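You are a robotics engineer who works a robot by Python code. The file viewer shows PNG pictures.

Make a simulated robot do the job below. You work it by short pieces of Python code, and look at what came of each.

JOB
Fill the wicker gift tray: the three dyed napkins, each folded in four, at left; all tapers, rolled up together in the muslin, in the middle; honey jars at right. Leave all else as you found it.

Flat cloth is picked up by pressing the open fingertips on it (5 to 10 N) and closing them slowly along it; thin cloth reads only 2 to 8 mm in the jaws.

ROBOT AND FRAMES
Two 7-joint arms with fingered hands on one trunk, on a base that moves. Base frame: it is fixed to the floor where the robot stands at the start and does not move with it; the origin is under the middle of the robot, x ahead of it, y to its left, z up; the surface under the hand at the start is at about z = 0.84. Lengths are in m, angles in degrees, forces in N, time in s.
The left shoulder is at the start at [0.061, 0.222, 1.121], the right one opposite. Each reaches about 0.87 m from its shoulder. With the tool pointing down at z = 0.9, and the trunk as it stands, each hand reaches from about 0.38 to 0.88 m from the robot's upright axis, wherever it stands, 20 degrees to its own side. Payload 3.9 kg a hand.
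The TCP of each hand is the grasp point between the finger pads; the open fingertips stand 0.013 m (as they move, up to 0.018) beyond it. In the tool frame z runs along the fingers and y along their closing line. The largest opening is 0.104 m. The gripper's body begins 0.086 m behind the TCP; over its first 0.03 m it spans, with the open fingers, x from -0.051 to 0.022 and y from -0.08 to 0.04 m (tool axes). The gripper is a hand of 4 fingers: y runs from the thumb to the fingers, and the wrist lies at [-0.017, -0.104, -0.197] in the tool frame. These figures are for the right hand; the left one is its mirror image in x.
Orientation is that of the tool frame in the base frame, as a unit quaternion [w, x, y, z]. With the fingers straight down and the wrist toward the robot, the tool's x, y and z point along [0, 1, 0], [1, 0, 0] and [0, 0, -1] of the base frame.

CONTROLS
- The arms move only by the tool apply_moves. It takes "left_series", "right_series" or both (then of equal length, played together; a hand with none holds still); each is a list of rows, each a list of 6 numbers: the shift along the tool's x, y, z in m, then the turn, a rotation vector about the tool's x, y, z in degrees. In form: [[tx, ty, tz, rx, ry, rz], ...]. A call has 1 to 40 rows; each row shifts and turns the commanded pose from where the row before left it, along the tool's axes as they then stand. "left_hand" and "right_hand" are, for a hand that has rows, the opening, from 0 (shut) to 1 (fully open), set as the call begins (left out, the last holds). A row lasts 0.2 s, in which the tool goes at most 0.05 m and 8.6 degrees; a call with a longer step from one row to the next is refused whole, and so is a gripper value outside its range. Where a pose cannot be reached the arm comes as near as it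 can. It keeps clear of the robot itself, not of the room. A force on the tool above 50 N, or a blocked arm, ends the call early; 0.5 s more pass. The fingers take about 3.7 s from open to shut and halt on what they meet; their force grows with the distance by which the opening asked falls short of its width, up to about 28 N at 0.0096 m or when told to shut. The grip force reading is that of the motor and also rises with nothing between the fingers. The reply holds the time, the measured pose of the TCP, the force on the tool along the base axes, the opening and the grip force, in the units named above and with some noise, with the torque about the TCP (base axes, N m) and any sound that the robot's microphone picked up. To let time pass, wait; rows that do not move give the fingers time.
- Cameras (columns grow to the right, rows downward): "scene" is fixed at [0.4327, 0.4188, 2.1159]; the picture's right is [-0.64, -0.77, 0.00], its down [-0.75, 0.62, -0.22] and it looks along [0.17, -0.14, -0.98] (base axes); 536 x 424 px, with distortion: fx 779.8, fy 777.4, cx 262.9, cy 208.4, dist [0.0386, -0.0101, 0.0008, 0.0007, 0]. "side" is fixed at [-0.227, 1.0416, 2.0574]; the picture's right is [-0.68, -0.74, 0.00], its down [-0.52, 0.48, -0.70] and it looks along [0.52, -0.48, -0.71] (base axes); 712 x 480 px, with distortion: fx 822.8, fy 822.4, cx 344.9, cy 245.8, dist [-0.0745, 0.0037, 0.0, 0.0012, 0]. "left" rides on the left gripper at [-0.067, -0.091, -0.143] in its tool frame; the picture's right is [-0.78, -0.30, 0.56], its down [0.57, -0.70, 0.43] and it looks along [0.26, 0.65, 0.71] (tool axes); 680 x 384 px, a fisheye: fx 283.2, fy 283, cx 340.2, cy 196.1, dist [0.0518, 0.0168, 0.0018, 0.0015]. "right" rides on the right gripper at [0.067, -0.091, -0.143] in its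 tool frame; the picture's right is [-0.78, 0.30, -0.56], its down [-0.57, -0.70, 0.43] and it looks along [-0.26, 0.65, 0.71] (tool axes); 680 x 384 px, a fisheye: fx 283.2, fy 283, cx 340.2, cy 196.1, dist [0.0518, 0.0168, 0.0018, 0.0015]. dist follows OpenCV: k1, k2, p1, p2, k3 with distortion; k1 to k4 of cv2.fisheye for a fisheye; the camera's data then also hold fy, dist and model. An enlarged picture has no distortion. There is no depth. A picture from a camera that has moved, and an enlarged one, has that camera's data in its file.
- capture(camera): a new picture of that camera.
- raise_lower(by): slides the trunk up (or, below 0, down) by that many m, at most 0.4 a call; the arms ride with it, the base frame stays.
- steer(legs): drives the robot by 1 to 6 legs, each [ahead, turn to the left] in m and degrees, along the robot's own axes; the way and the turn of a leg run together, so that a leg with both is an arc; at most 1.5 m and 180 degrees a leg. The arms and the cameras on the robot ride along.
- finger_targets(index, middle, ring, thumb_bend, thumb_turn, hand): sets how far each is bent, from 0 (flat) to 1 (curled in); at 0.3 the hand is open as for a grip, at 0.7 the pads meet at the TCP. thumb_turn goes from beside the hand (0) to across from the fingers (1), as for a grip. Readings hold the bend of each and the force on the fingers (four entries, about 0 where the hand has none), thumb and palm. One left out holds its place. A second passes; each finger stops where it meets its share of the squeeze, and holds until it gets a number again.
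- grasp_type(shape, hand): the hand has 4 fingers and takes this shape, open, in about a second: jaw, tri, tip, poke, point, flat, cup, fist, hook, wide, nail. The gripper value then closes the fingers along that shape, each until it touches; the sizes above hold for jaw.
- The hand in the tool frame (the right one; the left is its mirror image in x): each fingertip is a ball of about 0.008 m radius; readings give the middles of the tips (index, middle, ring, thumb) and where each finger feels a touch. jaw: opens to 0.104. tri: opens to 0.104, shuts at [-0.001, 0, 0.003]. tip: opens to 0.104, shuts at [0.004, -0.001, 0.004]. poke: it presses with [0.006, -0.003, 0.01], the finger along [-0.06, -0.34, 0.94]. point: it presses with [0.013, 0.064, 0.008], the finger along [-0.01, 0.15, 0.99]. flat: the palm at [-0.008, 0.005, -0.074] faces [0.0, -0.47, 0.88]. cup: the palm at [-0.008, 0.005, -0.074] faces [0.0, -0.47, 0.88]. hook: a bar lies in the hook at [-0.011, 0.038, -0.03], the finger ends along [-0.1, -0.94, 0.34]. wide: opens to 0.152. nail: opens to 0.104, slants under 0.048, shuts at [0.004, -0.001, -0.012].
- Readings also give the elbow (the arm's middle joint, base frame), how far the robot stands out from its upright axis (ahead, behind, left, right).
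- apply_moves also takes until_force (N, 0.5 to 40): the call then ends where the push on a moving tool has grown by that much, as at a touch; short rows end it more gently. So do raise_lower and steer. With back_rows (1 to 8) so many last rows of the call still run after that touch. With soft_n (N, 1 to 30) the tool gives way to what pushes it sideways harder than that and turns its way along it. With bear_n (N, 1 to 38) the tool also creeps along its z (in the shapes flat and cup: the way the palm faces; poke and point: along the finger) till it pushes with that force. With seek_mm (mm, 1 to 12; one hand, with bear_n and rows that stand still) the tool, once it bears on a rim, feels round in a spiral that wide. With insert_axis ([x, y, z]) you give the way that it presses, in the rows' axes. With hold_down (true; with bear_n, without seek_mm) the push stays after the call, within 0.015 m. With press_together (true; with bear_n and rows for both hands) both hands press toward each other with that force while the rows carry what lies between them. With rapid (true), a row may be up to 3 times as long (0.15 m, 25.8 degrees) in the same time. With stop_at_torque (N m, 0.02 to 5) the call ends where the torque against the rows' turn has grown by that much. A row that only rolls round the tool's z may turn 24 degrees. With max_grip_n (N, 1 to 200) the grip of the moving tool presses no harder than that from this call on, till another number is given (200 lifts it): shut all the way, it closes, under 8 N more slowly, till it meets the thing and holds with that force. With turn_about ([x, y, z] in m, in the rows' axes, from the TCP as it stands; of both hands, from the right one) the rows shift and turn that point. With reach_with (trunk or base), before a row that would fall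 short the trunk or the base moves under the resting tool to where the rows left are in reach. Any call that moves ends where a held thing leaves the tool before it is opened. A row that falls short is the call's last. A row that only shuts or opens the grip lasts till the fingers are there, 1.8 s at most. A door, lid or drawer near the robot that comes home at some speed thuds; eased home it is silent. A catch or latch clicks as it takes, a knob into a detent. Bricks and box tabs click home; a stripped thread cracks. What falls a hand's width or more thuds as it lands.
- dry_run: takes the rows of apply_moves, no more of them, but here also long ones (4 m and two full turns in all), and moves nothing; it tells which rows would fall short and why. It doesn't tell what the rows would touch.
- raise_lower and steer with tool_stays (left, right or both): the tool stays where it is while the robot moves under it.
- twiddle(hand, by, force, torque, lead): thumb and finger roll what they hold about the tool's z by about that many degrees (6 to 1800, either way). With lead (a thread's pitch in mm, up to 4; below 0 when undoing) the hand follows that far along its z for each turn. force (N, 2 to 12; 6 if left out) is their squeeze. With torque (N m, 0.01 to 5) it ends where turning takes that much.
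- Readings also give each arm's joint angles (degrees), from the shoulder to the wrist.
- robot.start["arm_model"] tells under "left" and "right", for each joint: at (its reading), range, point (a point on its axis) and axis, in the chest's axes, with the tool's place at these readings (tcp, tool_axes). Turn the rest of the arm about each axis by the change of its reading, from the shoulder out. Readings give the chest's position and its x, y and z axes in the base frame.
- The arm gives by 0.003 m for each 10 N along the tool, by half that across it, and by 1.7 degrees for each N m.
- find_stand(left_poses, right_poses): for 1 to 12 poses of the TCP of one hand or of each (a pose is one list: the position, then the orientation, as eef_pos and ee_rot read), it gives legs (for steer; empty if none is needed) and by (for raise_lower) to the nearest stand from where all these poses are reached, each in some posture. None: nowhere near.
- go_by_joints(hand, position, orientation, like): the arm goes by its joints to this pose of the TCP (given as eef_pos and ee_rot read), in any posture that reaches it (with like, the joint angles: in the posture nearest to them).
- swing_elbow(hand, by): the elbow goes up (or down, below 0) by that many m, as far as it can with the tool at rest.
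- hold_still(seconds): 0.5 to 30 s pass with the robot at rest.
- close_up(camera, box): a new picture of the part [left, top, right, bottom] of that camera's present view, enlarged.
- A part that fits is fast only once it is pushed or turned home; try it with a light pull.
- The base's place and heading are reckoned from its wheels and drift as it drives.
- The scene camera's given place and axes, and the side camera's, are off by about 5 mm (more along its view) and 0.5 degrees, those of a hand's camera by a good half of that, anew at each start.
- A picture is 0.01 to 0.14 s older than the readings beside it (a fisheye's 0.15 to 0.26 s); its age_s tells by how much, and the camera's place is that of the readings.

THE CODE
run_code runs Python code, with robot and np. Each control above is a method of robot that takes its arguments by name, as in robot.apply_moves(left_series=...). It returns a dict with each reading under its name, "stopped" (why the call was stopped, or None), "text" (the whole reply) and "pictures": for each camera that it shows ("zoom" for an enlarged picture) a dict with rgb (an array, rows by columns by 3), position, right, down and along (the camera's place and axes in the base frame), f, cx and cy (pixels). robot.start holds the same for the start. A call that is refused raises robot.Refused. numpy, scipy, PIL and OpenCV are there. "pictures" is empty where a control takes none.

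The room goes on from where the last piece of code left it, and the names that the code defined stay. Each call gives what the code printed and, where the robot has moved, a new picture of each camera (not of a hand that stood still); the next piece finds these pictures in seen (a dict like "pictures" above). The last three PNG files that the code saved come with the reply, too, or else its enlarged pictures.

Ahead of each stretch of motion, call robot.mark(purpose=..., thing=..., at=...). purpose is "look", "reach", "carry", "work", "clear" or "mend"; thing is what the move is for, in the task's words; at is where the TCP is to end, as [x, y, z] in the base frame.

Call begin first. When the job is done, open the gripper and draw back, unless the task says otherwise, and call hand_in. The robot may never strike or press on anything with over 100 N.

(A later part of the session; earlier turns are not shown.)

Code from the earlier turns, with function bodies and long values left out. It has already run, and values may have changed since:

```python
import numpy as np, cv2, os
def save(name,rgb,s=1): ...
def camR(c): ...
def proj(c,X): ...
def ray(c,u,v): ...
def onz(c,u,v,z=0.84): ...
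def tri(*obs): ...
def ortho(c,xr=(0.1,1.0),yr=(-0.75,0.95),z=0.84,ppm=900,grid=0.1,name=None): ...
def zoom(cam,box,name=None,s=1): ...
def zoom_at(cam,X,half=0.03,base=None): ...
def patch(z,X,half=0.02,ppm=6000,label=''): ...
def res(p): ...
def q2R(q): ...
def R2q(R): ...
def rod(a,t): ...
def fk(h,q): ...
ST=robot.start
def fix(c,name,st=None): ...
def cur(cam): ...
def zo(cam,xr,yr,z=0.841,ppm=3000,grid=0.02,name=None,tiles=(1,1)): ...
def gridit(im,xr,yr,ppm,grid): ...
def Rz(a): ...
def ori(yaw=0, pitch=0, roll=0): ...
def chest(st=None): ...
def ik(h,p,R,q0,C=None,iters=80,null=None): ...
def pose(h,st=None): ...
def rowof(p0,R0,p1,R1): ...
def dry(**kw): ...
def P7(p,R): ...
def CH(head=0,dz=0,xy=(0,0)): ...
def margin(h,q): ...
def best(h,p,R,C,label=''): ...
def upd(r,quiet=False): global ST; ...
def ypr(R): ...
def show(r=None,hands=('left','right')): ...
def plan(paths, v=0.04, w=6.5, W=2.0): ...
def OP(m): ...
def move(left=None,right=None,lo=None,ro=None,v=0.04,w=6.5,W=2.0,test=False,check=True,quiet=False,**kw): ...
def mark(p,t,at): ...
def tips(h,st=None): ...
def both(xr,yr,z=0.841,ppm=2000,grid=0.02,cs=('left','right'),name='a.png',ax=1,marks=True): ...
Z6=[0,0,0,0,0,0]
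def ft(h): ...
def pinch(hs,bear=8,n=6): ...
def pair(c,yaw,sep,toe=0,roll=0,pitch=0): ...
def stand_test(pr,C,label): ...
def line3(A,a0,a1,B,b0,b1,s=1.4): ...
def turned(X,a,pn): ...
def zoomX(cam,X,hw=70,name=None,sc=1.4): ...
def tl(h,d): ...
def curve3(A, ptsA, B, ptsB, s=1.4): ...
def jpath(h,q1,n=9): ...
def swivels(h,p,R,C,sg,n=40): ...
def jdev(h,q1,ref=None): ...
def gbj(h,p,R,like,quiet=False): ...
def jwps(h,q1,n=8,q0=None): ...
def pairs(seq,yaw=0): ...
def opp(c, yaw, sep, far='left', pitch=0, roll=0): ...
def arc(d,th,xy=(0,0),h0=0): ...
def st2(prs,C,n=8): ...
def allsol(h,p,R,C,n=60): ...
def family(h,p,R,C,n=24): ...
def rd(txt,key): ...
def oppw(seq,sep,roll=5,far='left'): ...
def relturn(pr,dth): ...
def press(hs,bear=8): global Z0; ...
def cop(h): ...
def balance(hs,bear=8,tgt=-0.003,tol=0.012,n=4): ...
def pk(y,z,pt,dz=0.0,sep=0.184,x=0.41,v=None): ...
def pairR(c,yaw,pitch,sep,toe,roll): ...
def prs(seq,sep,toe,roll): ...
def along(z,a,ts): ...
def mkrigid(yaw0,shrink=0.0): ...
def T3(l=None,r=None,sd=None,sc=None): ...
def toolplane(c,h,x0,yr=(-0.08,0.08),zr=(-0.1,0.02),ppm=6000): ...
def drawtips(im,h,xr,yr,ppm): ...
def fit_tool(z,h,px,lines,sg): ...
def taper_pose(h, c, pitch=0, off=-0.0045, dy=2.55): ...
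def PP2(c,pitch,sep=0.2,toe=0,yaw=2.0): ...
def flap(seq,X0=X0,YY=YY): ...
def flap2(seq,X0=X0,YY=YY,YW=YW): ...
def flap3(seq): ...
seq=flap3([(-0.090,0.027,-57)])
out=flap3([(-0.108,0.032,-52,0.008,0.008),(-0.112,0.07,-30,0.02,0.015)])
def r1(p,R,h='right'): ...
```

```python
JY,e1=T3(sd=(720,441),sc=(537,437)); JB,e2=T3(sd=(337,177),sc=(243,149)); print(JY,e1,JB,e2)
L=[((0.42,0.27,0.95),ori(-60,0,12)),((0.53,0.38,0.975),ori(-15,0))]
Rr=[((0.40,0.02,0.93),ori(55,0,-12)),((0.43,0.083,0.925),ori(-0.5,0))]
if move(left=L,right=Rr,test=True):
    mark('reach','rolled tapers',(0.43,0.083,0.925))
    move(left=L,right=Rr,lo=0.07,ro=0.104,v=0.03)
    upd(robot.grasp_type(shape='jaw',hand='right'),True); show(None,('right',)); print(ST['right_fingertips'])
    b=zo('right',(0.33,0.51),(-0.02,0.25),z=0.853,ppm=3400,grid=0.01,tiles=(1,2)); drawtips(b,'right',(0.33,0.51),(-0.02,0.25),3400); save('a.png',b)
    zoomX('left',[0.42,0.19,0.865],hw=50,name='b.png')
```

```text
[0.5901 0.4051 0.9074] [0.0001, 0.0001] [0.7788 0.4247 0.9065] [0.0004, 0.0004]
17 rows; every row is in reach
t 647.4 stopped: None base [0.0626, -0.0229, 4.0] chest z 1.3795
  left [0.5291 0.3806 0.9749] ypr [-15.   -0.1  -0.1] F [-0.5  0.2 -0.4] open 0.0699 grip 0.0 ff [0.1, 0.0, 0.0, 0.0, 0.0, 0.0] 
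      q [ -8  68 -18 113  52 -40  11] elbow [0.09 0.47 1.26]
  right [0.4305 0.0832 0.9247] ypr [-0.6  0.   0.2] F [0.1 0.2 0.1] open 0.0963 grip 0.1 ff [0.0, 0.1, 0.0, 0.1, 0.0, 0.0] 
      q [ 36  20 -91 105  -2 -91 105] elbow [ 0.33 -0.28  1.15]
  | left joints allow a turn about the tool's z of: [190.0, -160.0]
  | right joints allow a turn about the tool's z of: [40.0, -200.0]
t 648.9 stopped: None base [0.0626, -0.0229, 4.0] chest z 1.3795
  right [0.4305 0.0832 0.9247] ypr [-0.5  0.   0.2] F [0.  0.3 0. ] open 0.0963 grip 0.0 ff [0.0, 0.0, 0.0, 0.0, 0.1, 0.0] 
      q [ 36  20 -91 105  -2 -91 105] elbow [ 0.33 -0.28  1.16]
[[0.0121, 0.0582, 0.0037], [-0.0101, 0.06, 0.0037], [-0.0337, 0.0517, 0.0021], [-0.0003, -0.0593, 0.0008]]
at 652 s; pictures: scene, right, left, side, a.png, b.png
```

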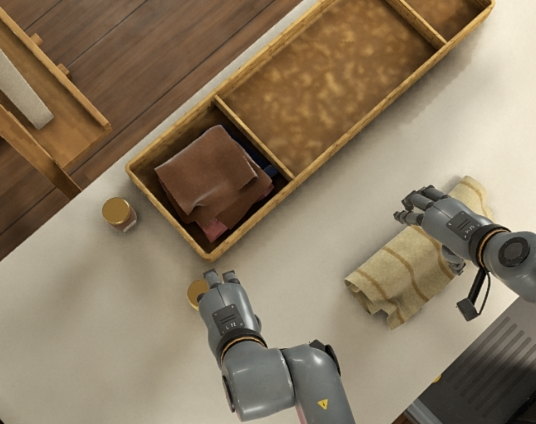

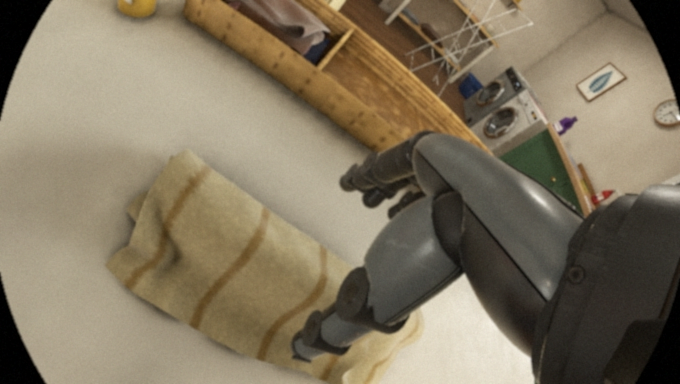

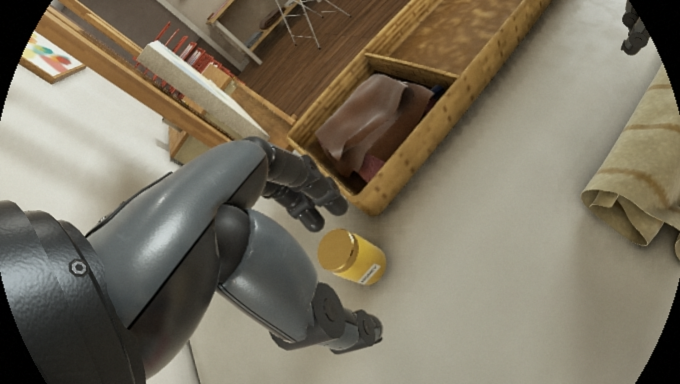

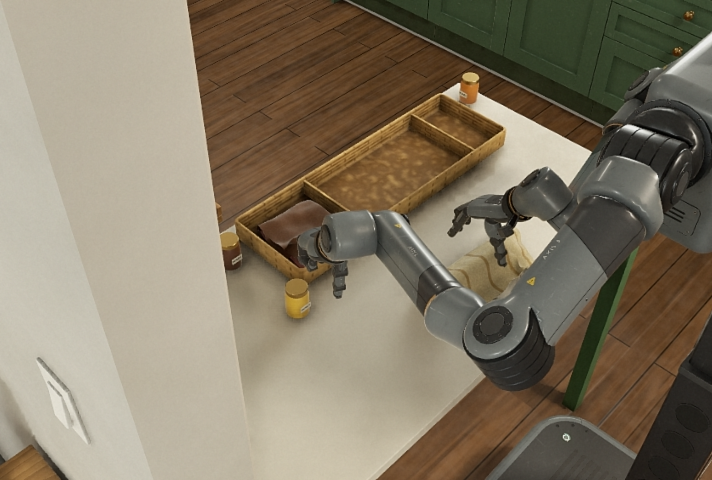

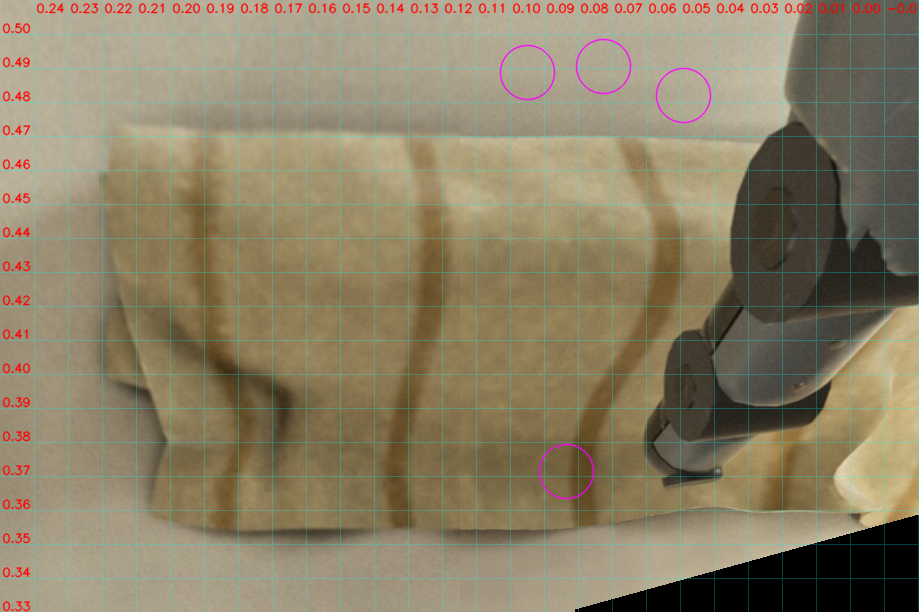

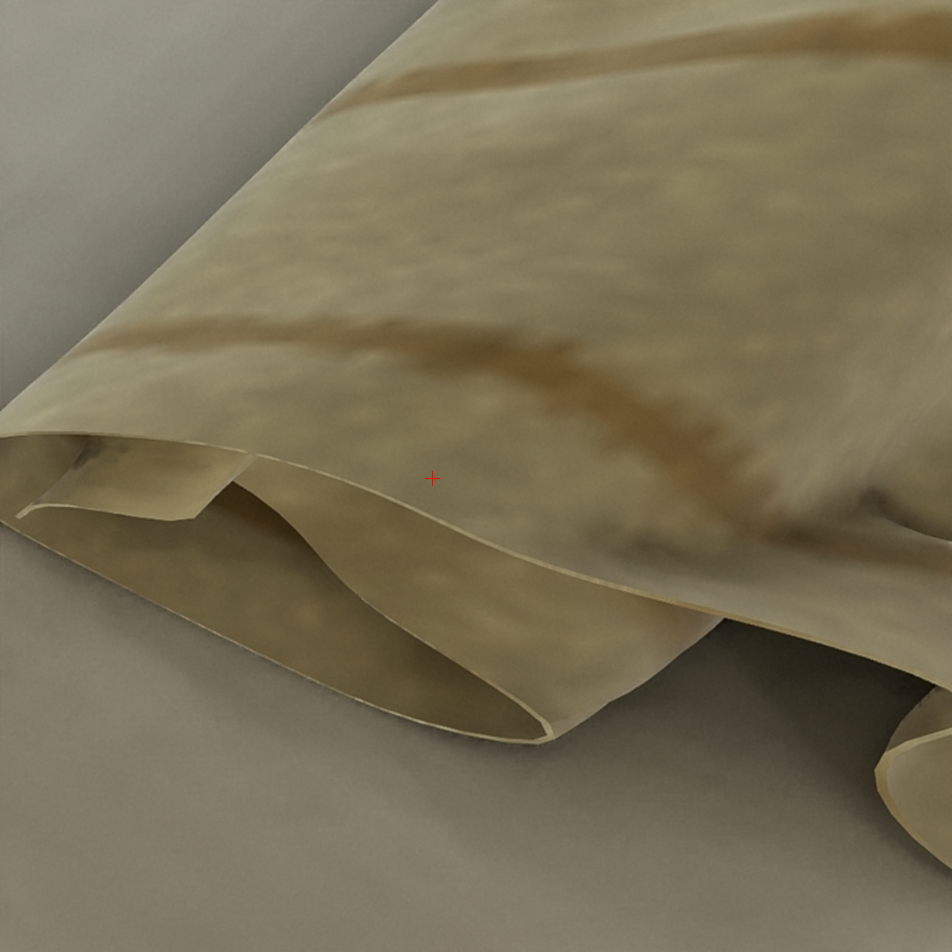

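```python
g=np.array([0.429,0.086,0.859])
mark('reach','rolled tapers',g)
move(right=[(g+[0,0,0.02],ori(-1,0),0.025),(g,None,0.01)],quiet=True)
upd(robot.apply_moves(right_series=[Z6]*4,bear_n=4),True); show(None,('right',))
upd(robot.apply_moves(right_series=[Z6]*9,right_hand=OP(0.045),bear_n=4,max_grip_n=10),True); show(None,('right',)); print(ST['right_fingertips'])
zoomX('side',[0.425,0.10,0.87],hw=75,name='a.png'); zoomX('left',[0.42,0.15,0.865],hw=70,name='b.png')
zo('scene',(0.33,0.52),(-0.08,0.25),z=0.86,ppm=2800,grid=0.01,name='c.png',tiles=(1,2))
```

```text
t 656.0 stopped: None base [0.0626, -0.0229, 4.0] chest z 1.3798
  right [0.4287 0.0863 0.8533] ypr [-1.   0.2 -0. ] F [-0.2 -0.4  1.4] open 0.0963 grip 0.0 ff [0.0, 1.1, 0.1, 0.0, 0.0, 0.0] 
      q [ 34  16 -95  91  -5 -82 109] elbow [ 0.32 -0.26  1.14]
  | right joints allow a turn about the tool's z of: [50.0, -200.0]
t 659.1 stopped: None base [0.0626, -0.0229, 4.0] chest z 1.38
  right [0.4281 0.086  0.8536] ypr [-1.   0.2 -0. ] F [-1.5  0.2  5.1] open 0.0615 grip 10.0 ff [0.5, 2.9, 0.1, 0.0, 0.2, 0.0] 
      q [ 34  16 -95  91  -5 -82 109] elbow [ 0.32 -0.26  1.14]
  | right joints allow a turn about the tool's z of: [50.0, -200.0]
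[[0.0101, 0.0396, 0.004], [-0.0117, 0.0406, 0.0034], [-0.0323, 0.0388, -0.001], [0.0002, -0.0391, 0.0023]]
at 659 s; pictures: scene, right, side, a.png, b.png, c.png
```

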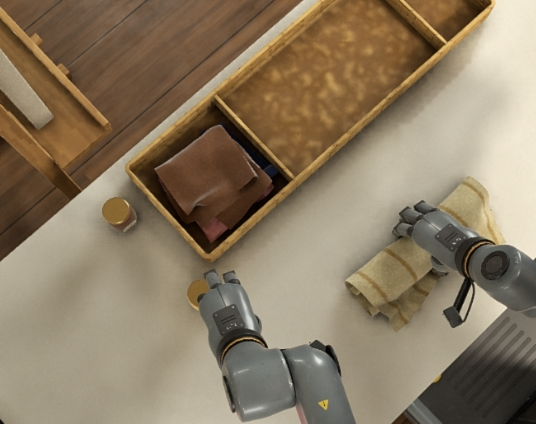

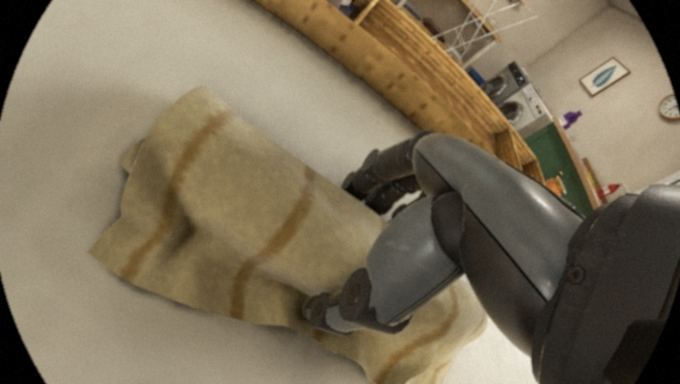

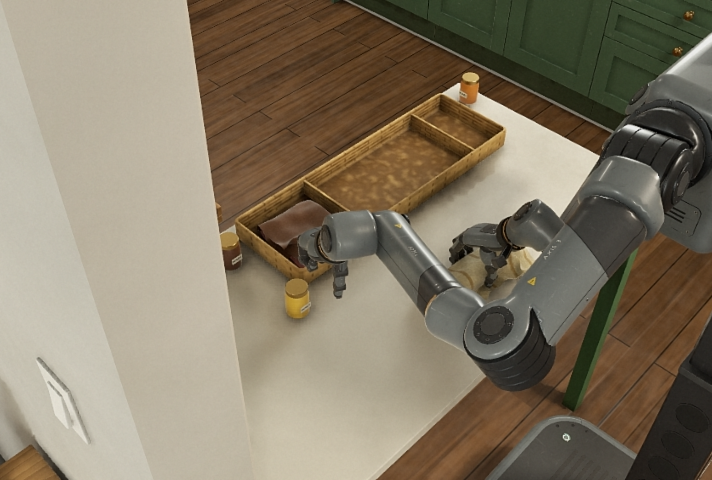

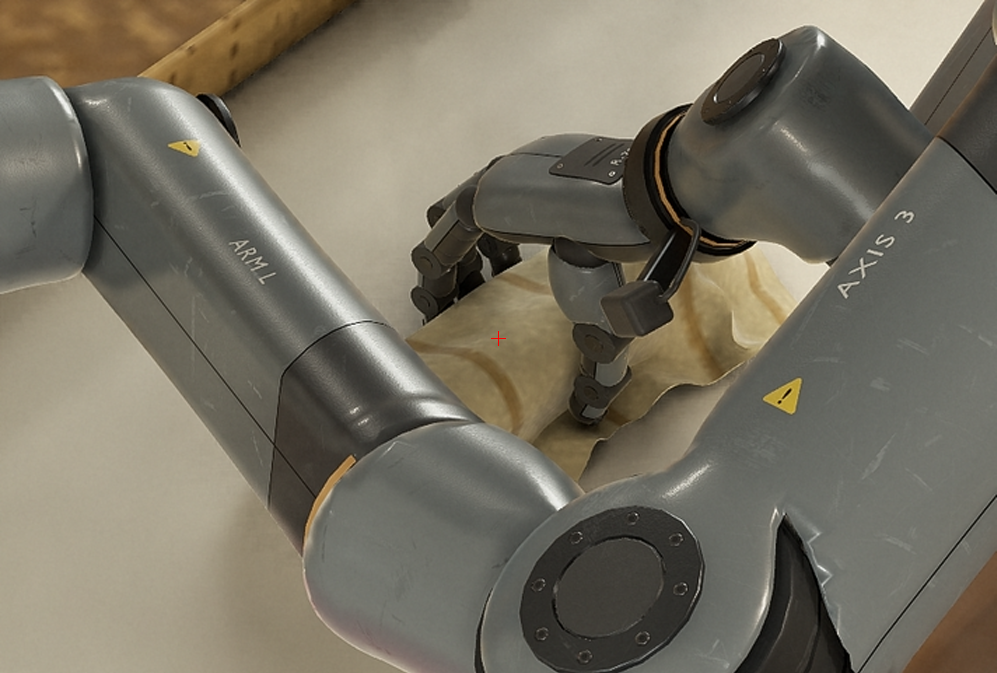

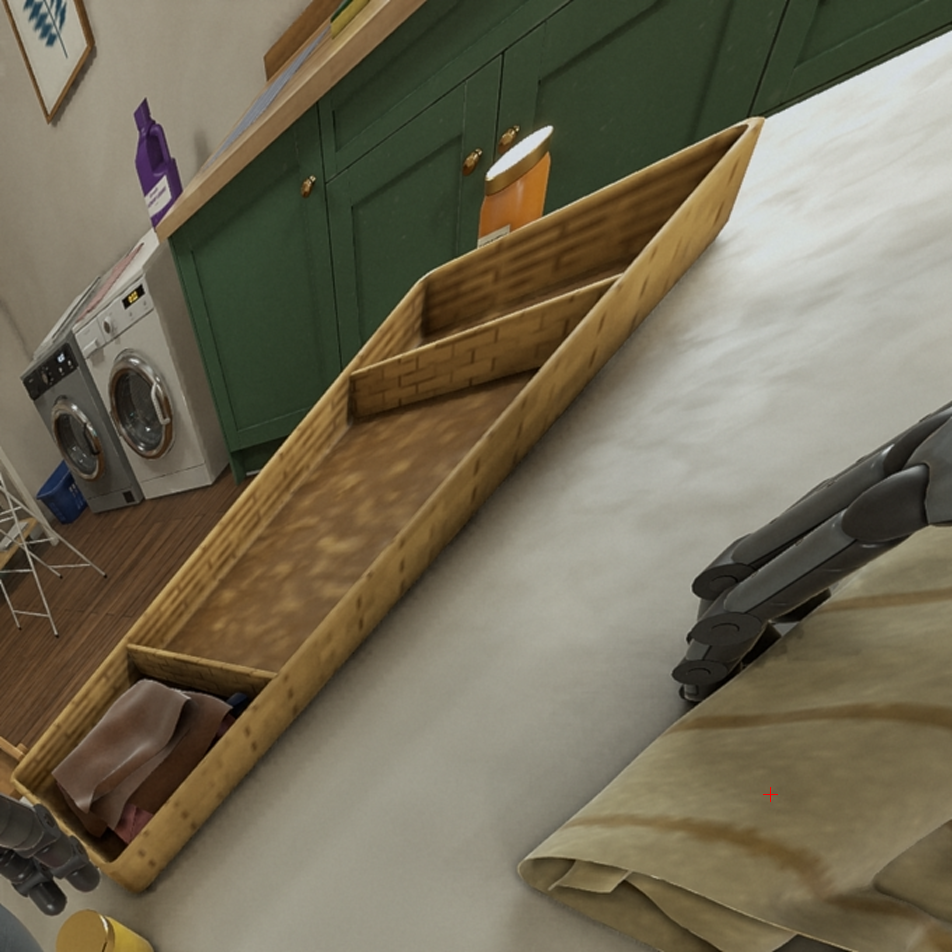

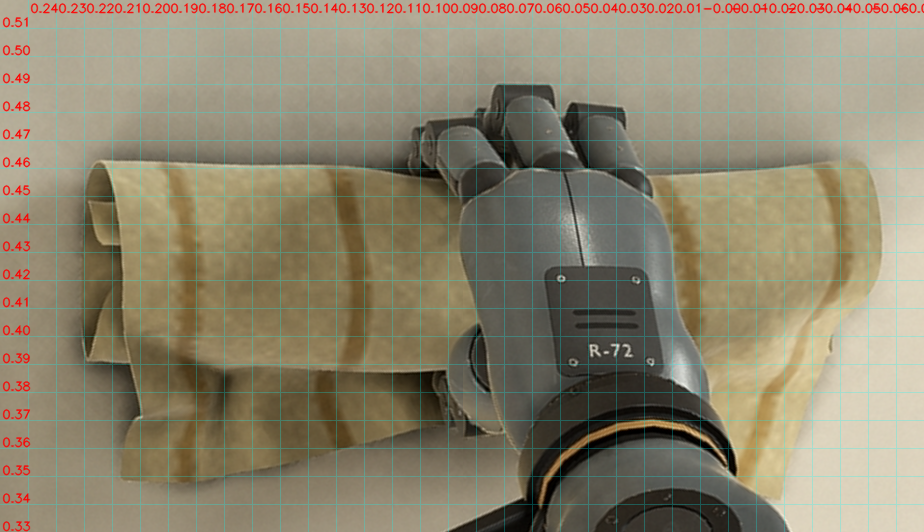

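```python
p,R=pose('right'); pRoll0=p.copy()
mark('carry','rolled tapers',p+[0,0,0.022])
upd(robot.apply_moves(right_series=[Z6]*2,right_hand=OP(0.02),max_grip_n=13),True); show(None,('right',))
move(right=[(p+[0,0,0.022],R)],v=0.005); print(ST['right_fingertips'],ST['right_torque'])
zoomX('side',[0.425,0.10,0.88],hw=75,name='a.png'); zoomX('left',[0.42,0.17,0.875],hw=60,name='b.png')
zo('scene',(0.33,0.52),(-0.08,0.25),z=0.88,ppm=2800,grid=0.01,name='c.png',tiles=(1,2))
```

```text
t 659.7 stopped: None base [0.0626, -0.0229, 4.0] chest z 1.3799
  right [0.4281 0.086  0.8536] ypr [-1.   0.2 -0. ] F [-1.5  0.6  5.1] open 0.0612 grip 13.0 ff [0.8, 3.2, 0.1, 0.1, 0.1, 0.1] 
      q [ 34  16 -95  92  -5 -82 109] elbow [ 0.32 -0.26  1.14]
  | right joints allow a turn about the tool's z of: [50.0, -200.0]
t 661.4 stopped: None base [0.0626, -0.0229, 4.0] chest z 1.38
  right [0.429  0.0865 0.8741] ypr [-1.   0.2 -0. ] F [ 0.   0.5 -3.2] open 0.0612 grip 12.9 ff [0.7, 0.3, 0.0, 0.0, 0.3, 0.0] 
      q [ 34  17 -93  95  -4 -85 107] elbow [ 0.32 -0.27  1.14]
  | right joints allow a turn about the tool's z of: [50.0, -210.0]
[[0.0101, 0.0396, 0.004], [-0.0117, 0.0406, 0.0034], [-0.0337, 0.04, -0.0008], [0.0005, -0.0376, 0.0029]] [-0.05, -0.02, -0.04]
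at 662 s; pictures: scene, right, side, a.png, b.png, c.png
```

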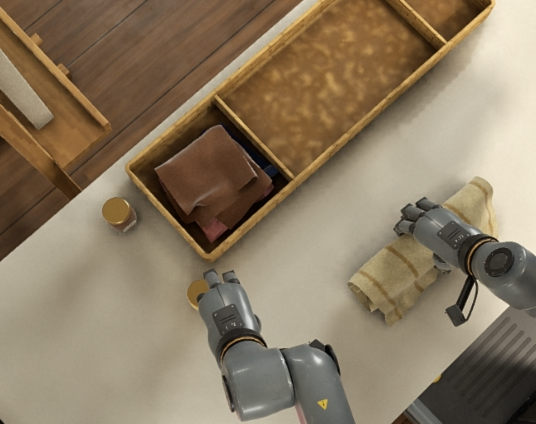

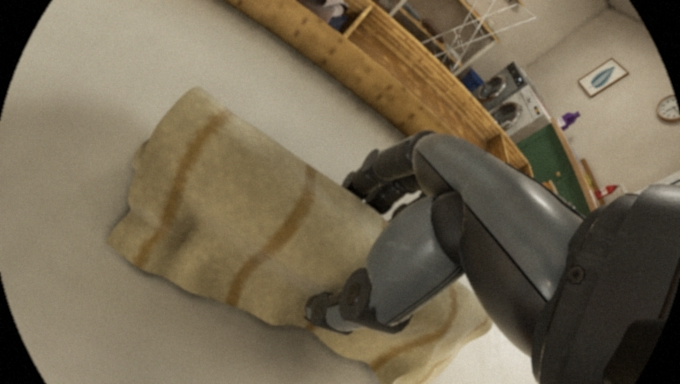

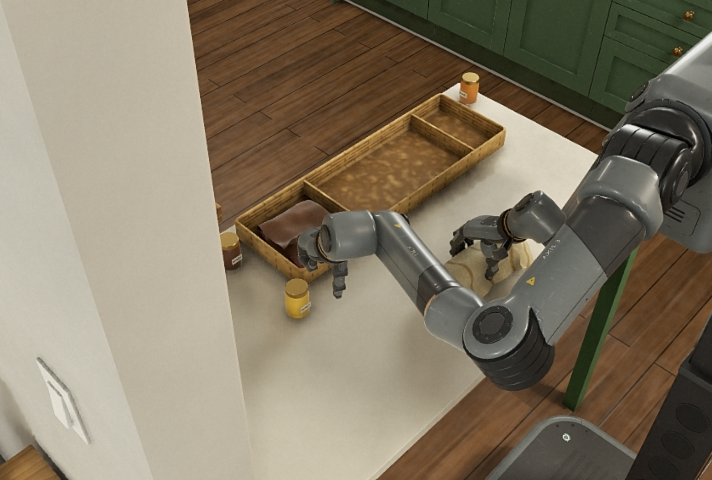

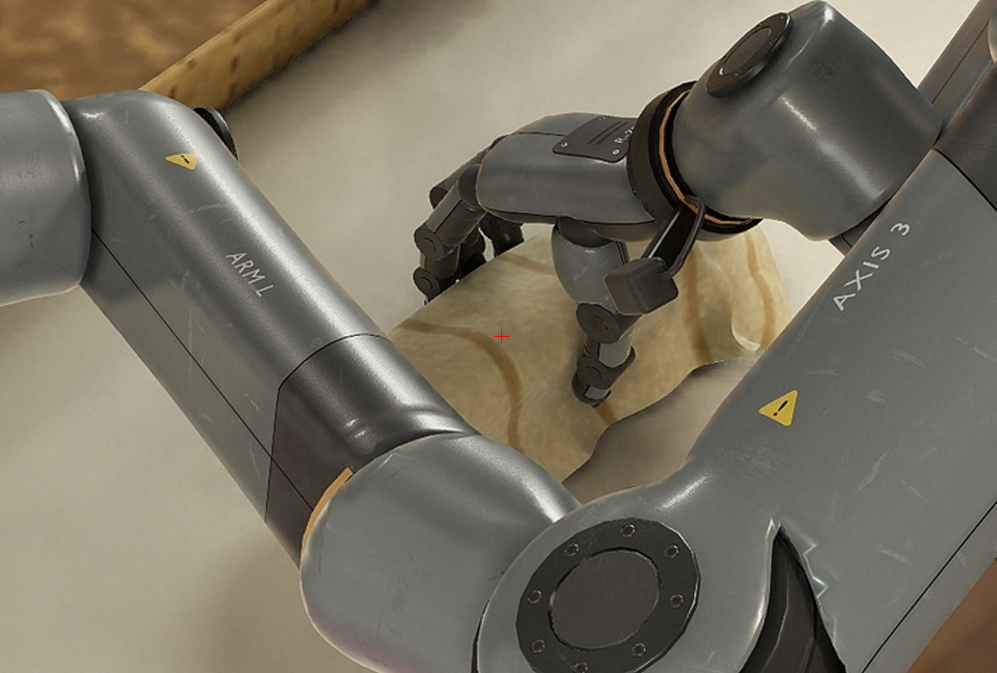

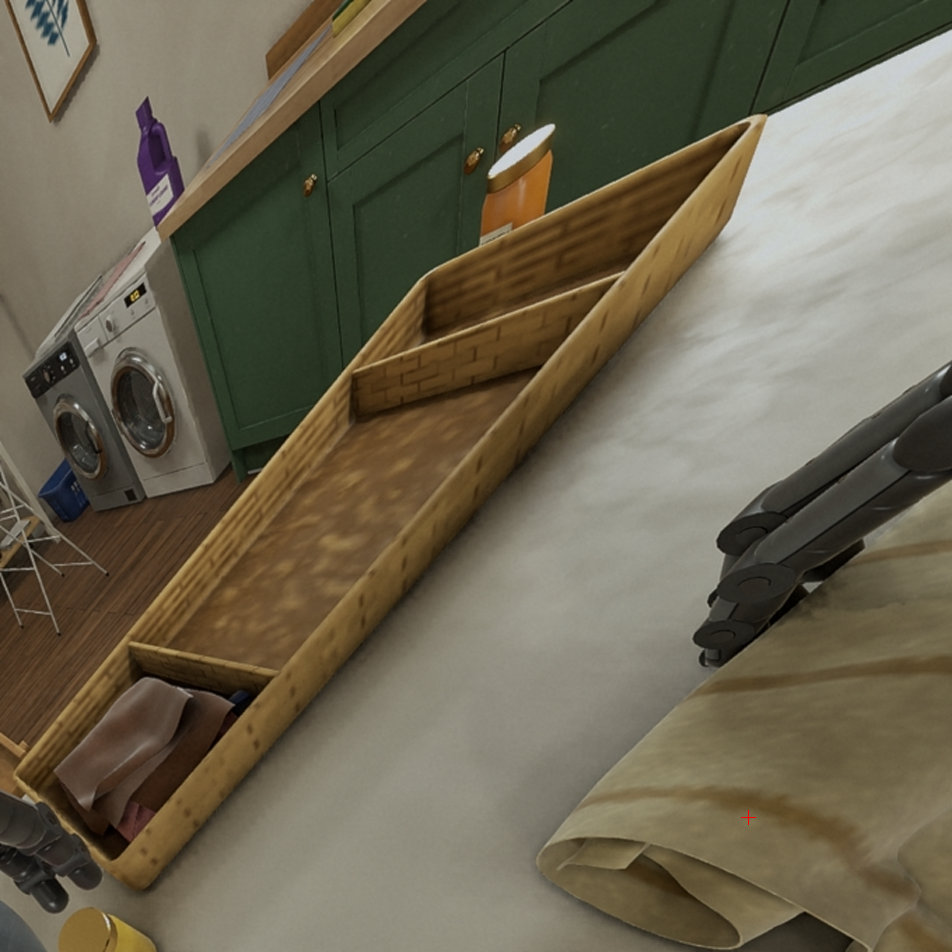

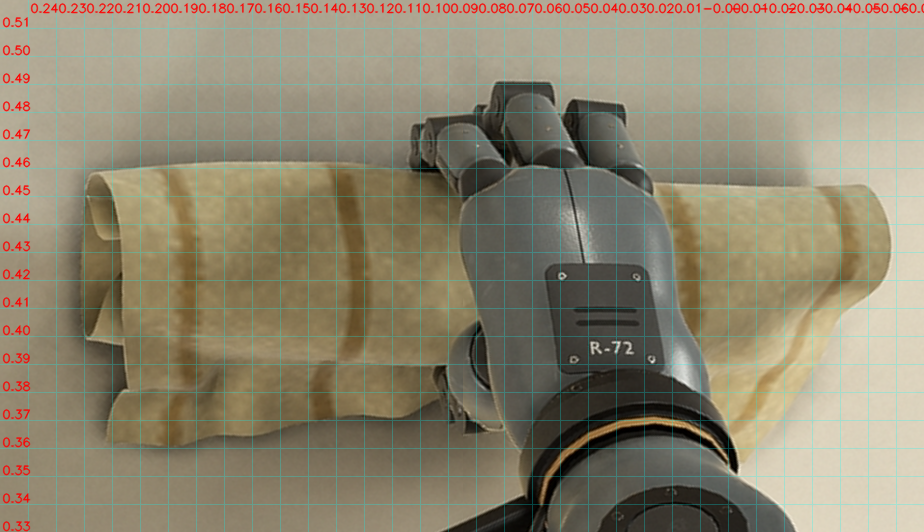

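```python
Rr=[((0.445,0.08,0.91),ori(-0.5,0),0.012),((0.52,0.055,0.935),ori(1,0),0.022),((0.66,0.01,0.938),ori(2.5,0),0.025),((0.76,-0.002,0.932),ori(3,0),0.02),((0.777,-0.002,0.905),ori(3,0),0.012)]
if move(right=Rr+[((0.777,-0.002,0.888),None),((0.742,-0.003,0.857),None)],test=True):
    mark('carry','rolled tapers',(0.744,-0.003,0.859))
    move(right=Rr,W=3.0)
    zo('scene',(0.62,0.87),(-0.19,0.20),z=0.89,ppm=2400,grid=0.02,name='c.png',tiles=(1,2))
    zoomX('side',[0.76,0.03,0.89],hw=85,name='a.png'); zoomX('left',[0.76,0.08,0.89],hw=50,name='b.png')
```

```text
25 rows; every row is in reach
t 666.9 stopped: None base [0.0626, -0.0229, 4.0] chest z 1.3797
  right [ 0.7766 -0.0035  0.9061] ypr [ 2.6 -0.1 -0.2] F [-0.3  0.6 -2.5] open 0.0612 grip 12.9 ff [0.7, 0.3, 0.0, 0.0, 0.2, 0.0] 
      q [ 57  12 -78  43  30 -43  71] elbow [ 0.4  -0.21  1.23]
  | right joints allow a turn about the tool's z of: [20.0, -30.0]
at 667 s; pictures: scene, right, side, c.png, a.png, b.png
```

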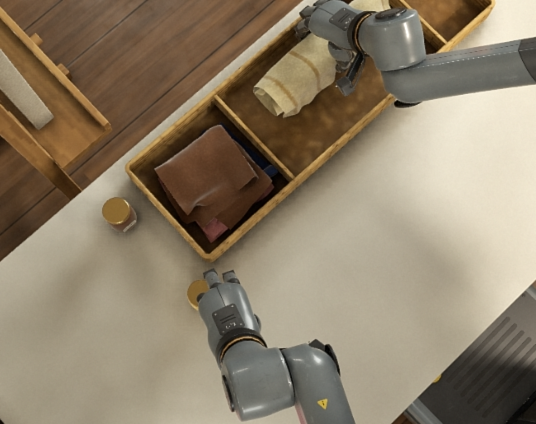

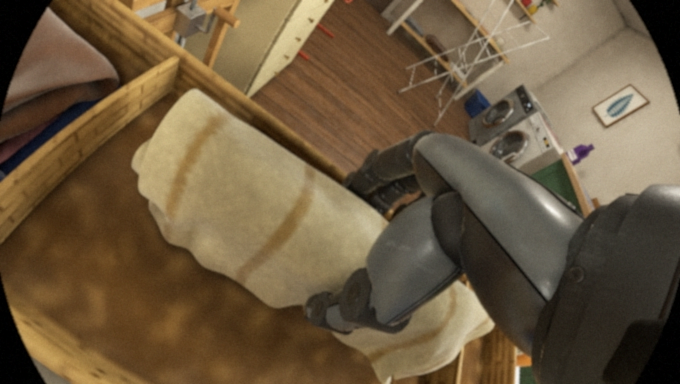

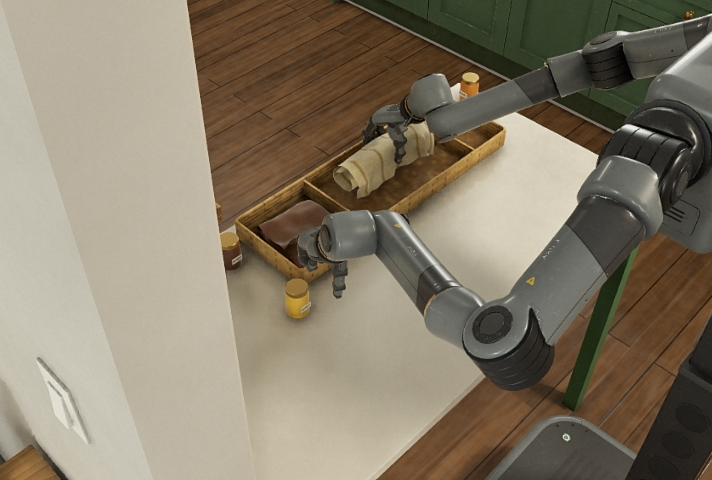

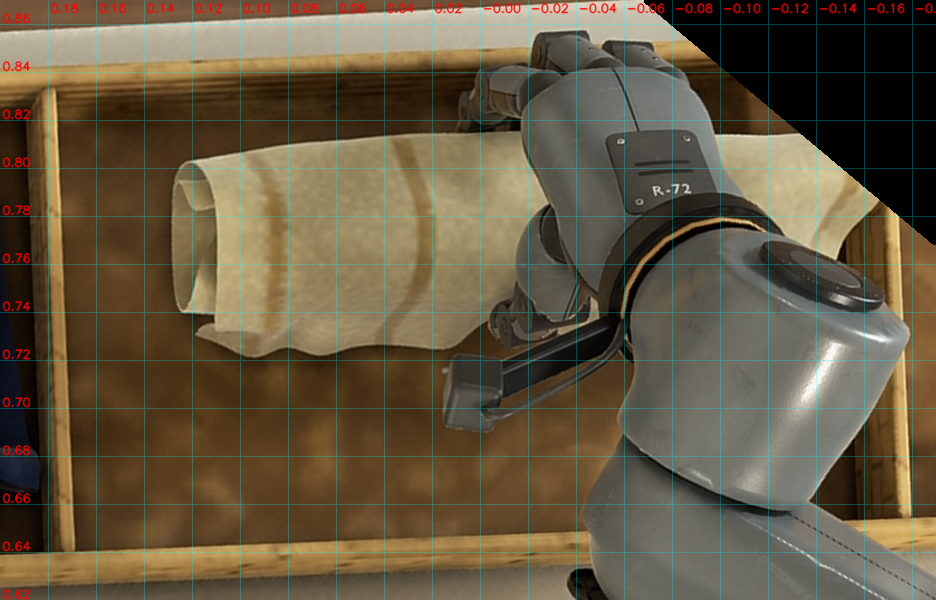

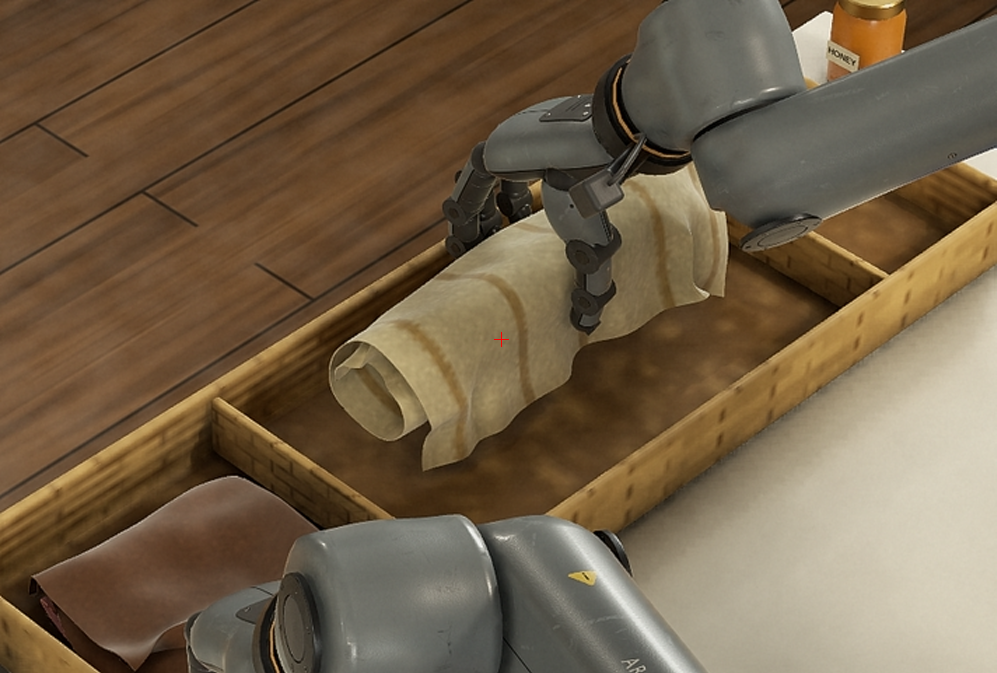

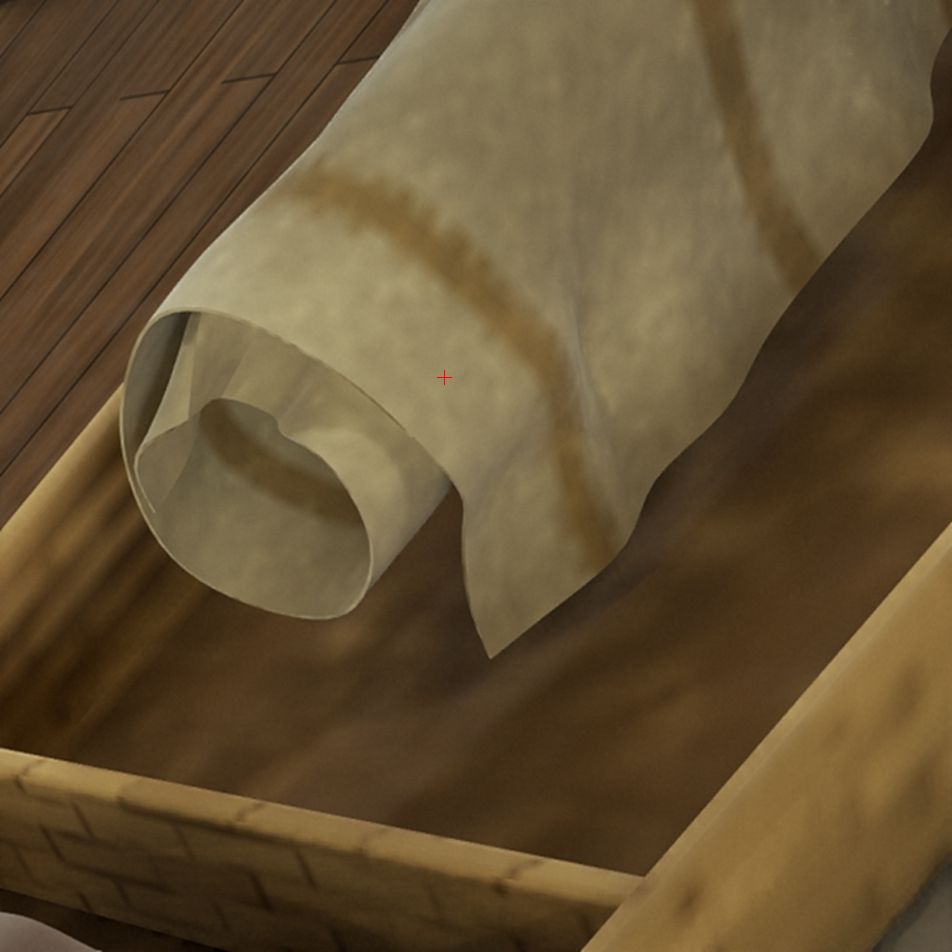

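```python
Rr=[((0.785,0.002,0.905),ori(3,-26),0.01),((0.783,0.002,0.892),ori(3,-28),0.008),((0.752,0.001,0.881),ori(3,-28),0.009)]
fin=[((0.744,0.001,0.871),ori(3,-14),0.006),((0.741,0.001,0.863),ori(3,0),0.006)]
if move(right=Rr+fin,test=True):
    move(right=Rr,w=5)
    zoomX('side',[0.75,0.03,0.88],hw=85,name='a.png'); zoomX('left',[0.745,0.11,0.875],hw=45,name='b.png')
```

```text
16 rows; every row is in reach
t 670.2 stopped: None base [0.0626, -0.0229, 4.0] chest z 1.3807
  right [0.7522 0.0011 0.8816] ypr [  3.4 -28.    0.3] F [ 0.1  0.3 -2.3] open 0.06 grip 12.7 ff [0.8, 0.6, 0.0, 0.0, 2.9, 0.0] 
      q [ 45  15 -84  45 -31 -42 121] elbow [ 0.37 -0.25  1.18]
  | right joints allow a turn about the tool's z of: [40.0, -40.0]
at 670 s; pictures: scene, right, side, a.png, b.png
```

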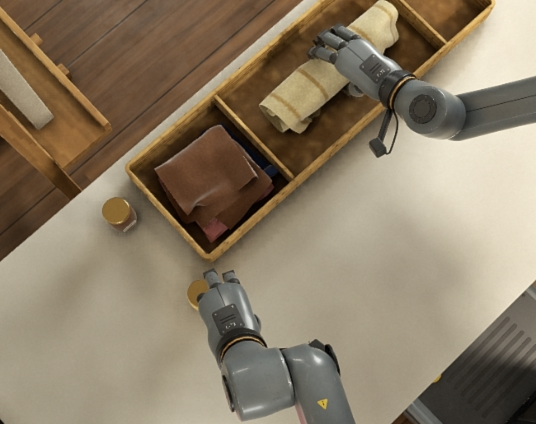

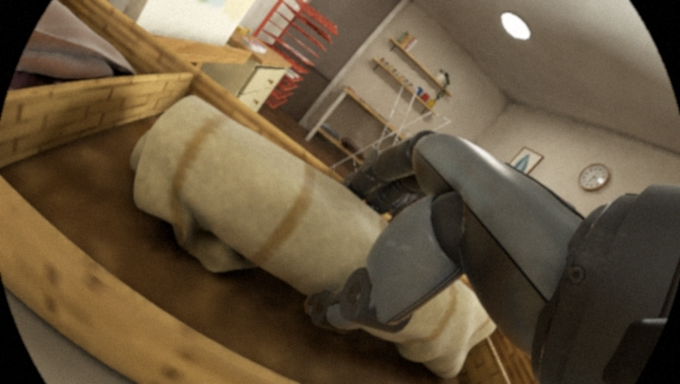

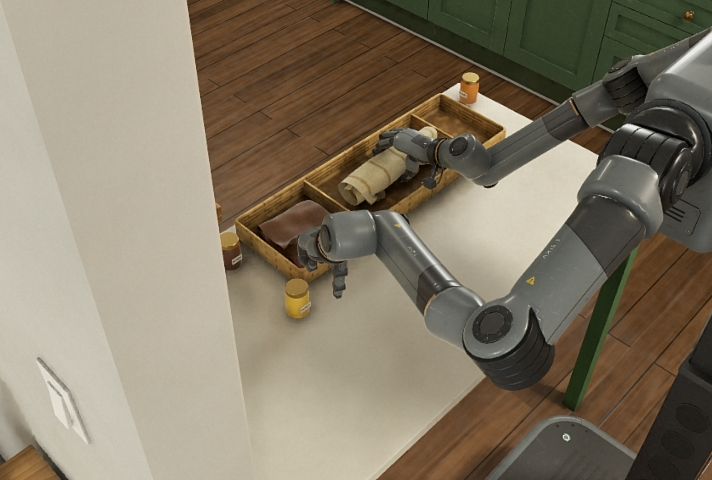

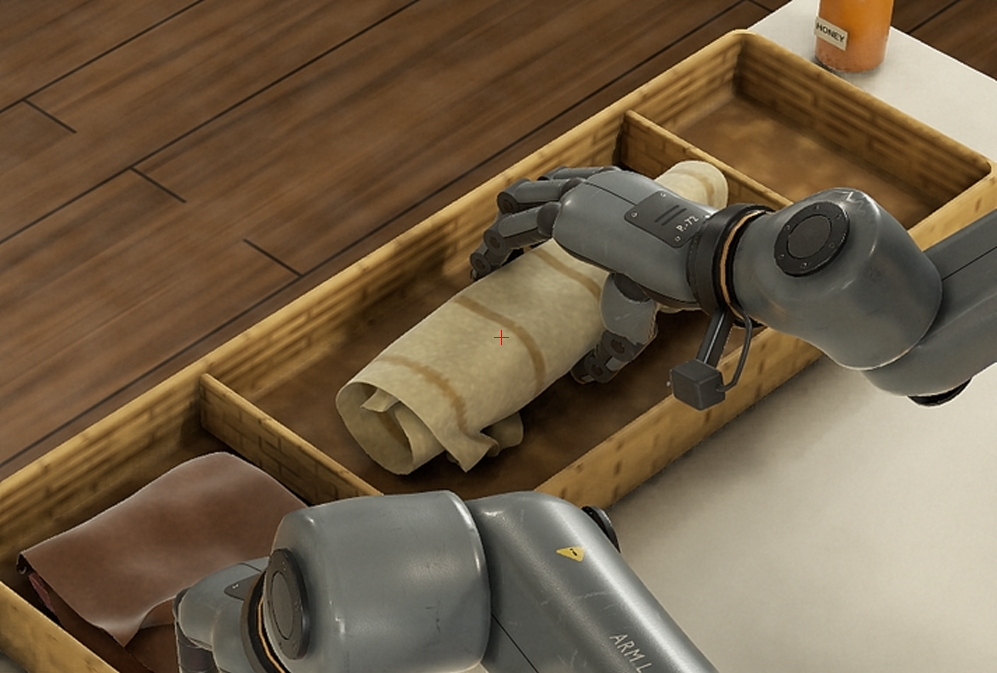

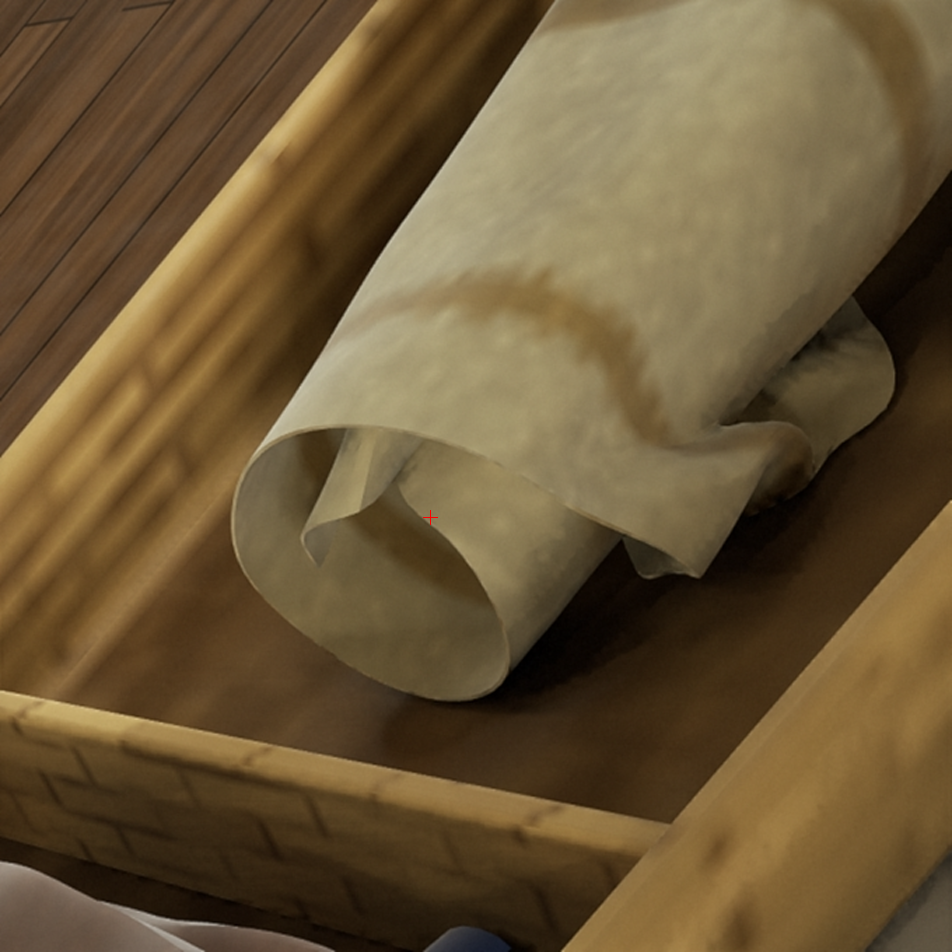

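```python
move(right=[((0.738,0.001,0.879),ori(3,-27),0.006),((0.734,0.001,0.870),ori(3,-10),0.006)],w=4,quiet=True)
show(None,('right',))
move(right=[((0.733,0.001,0.860),ori(3,-6))],v=0.002,w=1.5,until_force=3.0,check=False)
zoomX('side',[0.74,0.03,0.87],hw=85,name='a.png'); zoomX('left',[0.735,0.11,0.87],hw=45,name='b.png')
```

```text
t 672.4 stopped: None base [0.0626, -0.0229, 4.0] chest z 1.3803
  right [0.7344 0.0009 0.8698] ypr [  3.  -10.2  -0.3] F [ 0.1  0.3 -2.2] open 0.06 grip 12.6 ff [0.6, 0.6, 0.0, 0.0, 3.5, 0.0] 
      q [ 47  16 -81  53   1 -43  94] elbow [ 0.38 -0.25  1.19]
  | right joints allow a turn about the tool's z of: [40.0, -70.0]
t 674.2 stopped: stopped in row 5 (right hand): the force on the tool changed by as much as was asked; the commanded pose now lies on the row's line, as far along as the tool got base [0.0626, -0.0229, 4.0] chest z 1.3803
  right [0.7335 0.0012 0.866 ] ypr [ 2.8 -7.5 -0. ] F [-0.2  0.3 -1.3] open 0.0603 grip 12.8 ff [0.8, 0.6, 0.1, 0.0, 3.9, 0.1] 
      q [ 48  16 -81  52   6 -42  90] elbow [ 0.38 -0.24  1.2 ]
  | right joints allow a turn about the tool's z of: [40.0, -70.0]
  | stopped in row 5 (right hand): the force on the tool changed by as much as was asked; the commanded pose now lies on the row's line, as far along as the tool got
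at 674 s; pictures: scene, right, side, a.png, b.png
```

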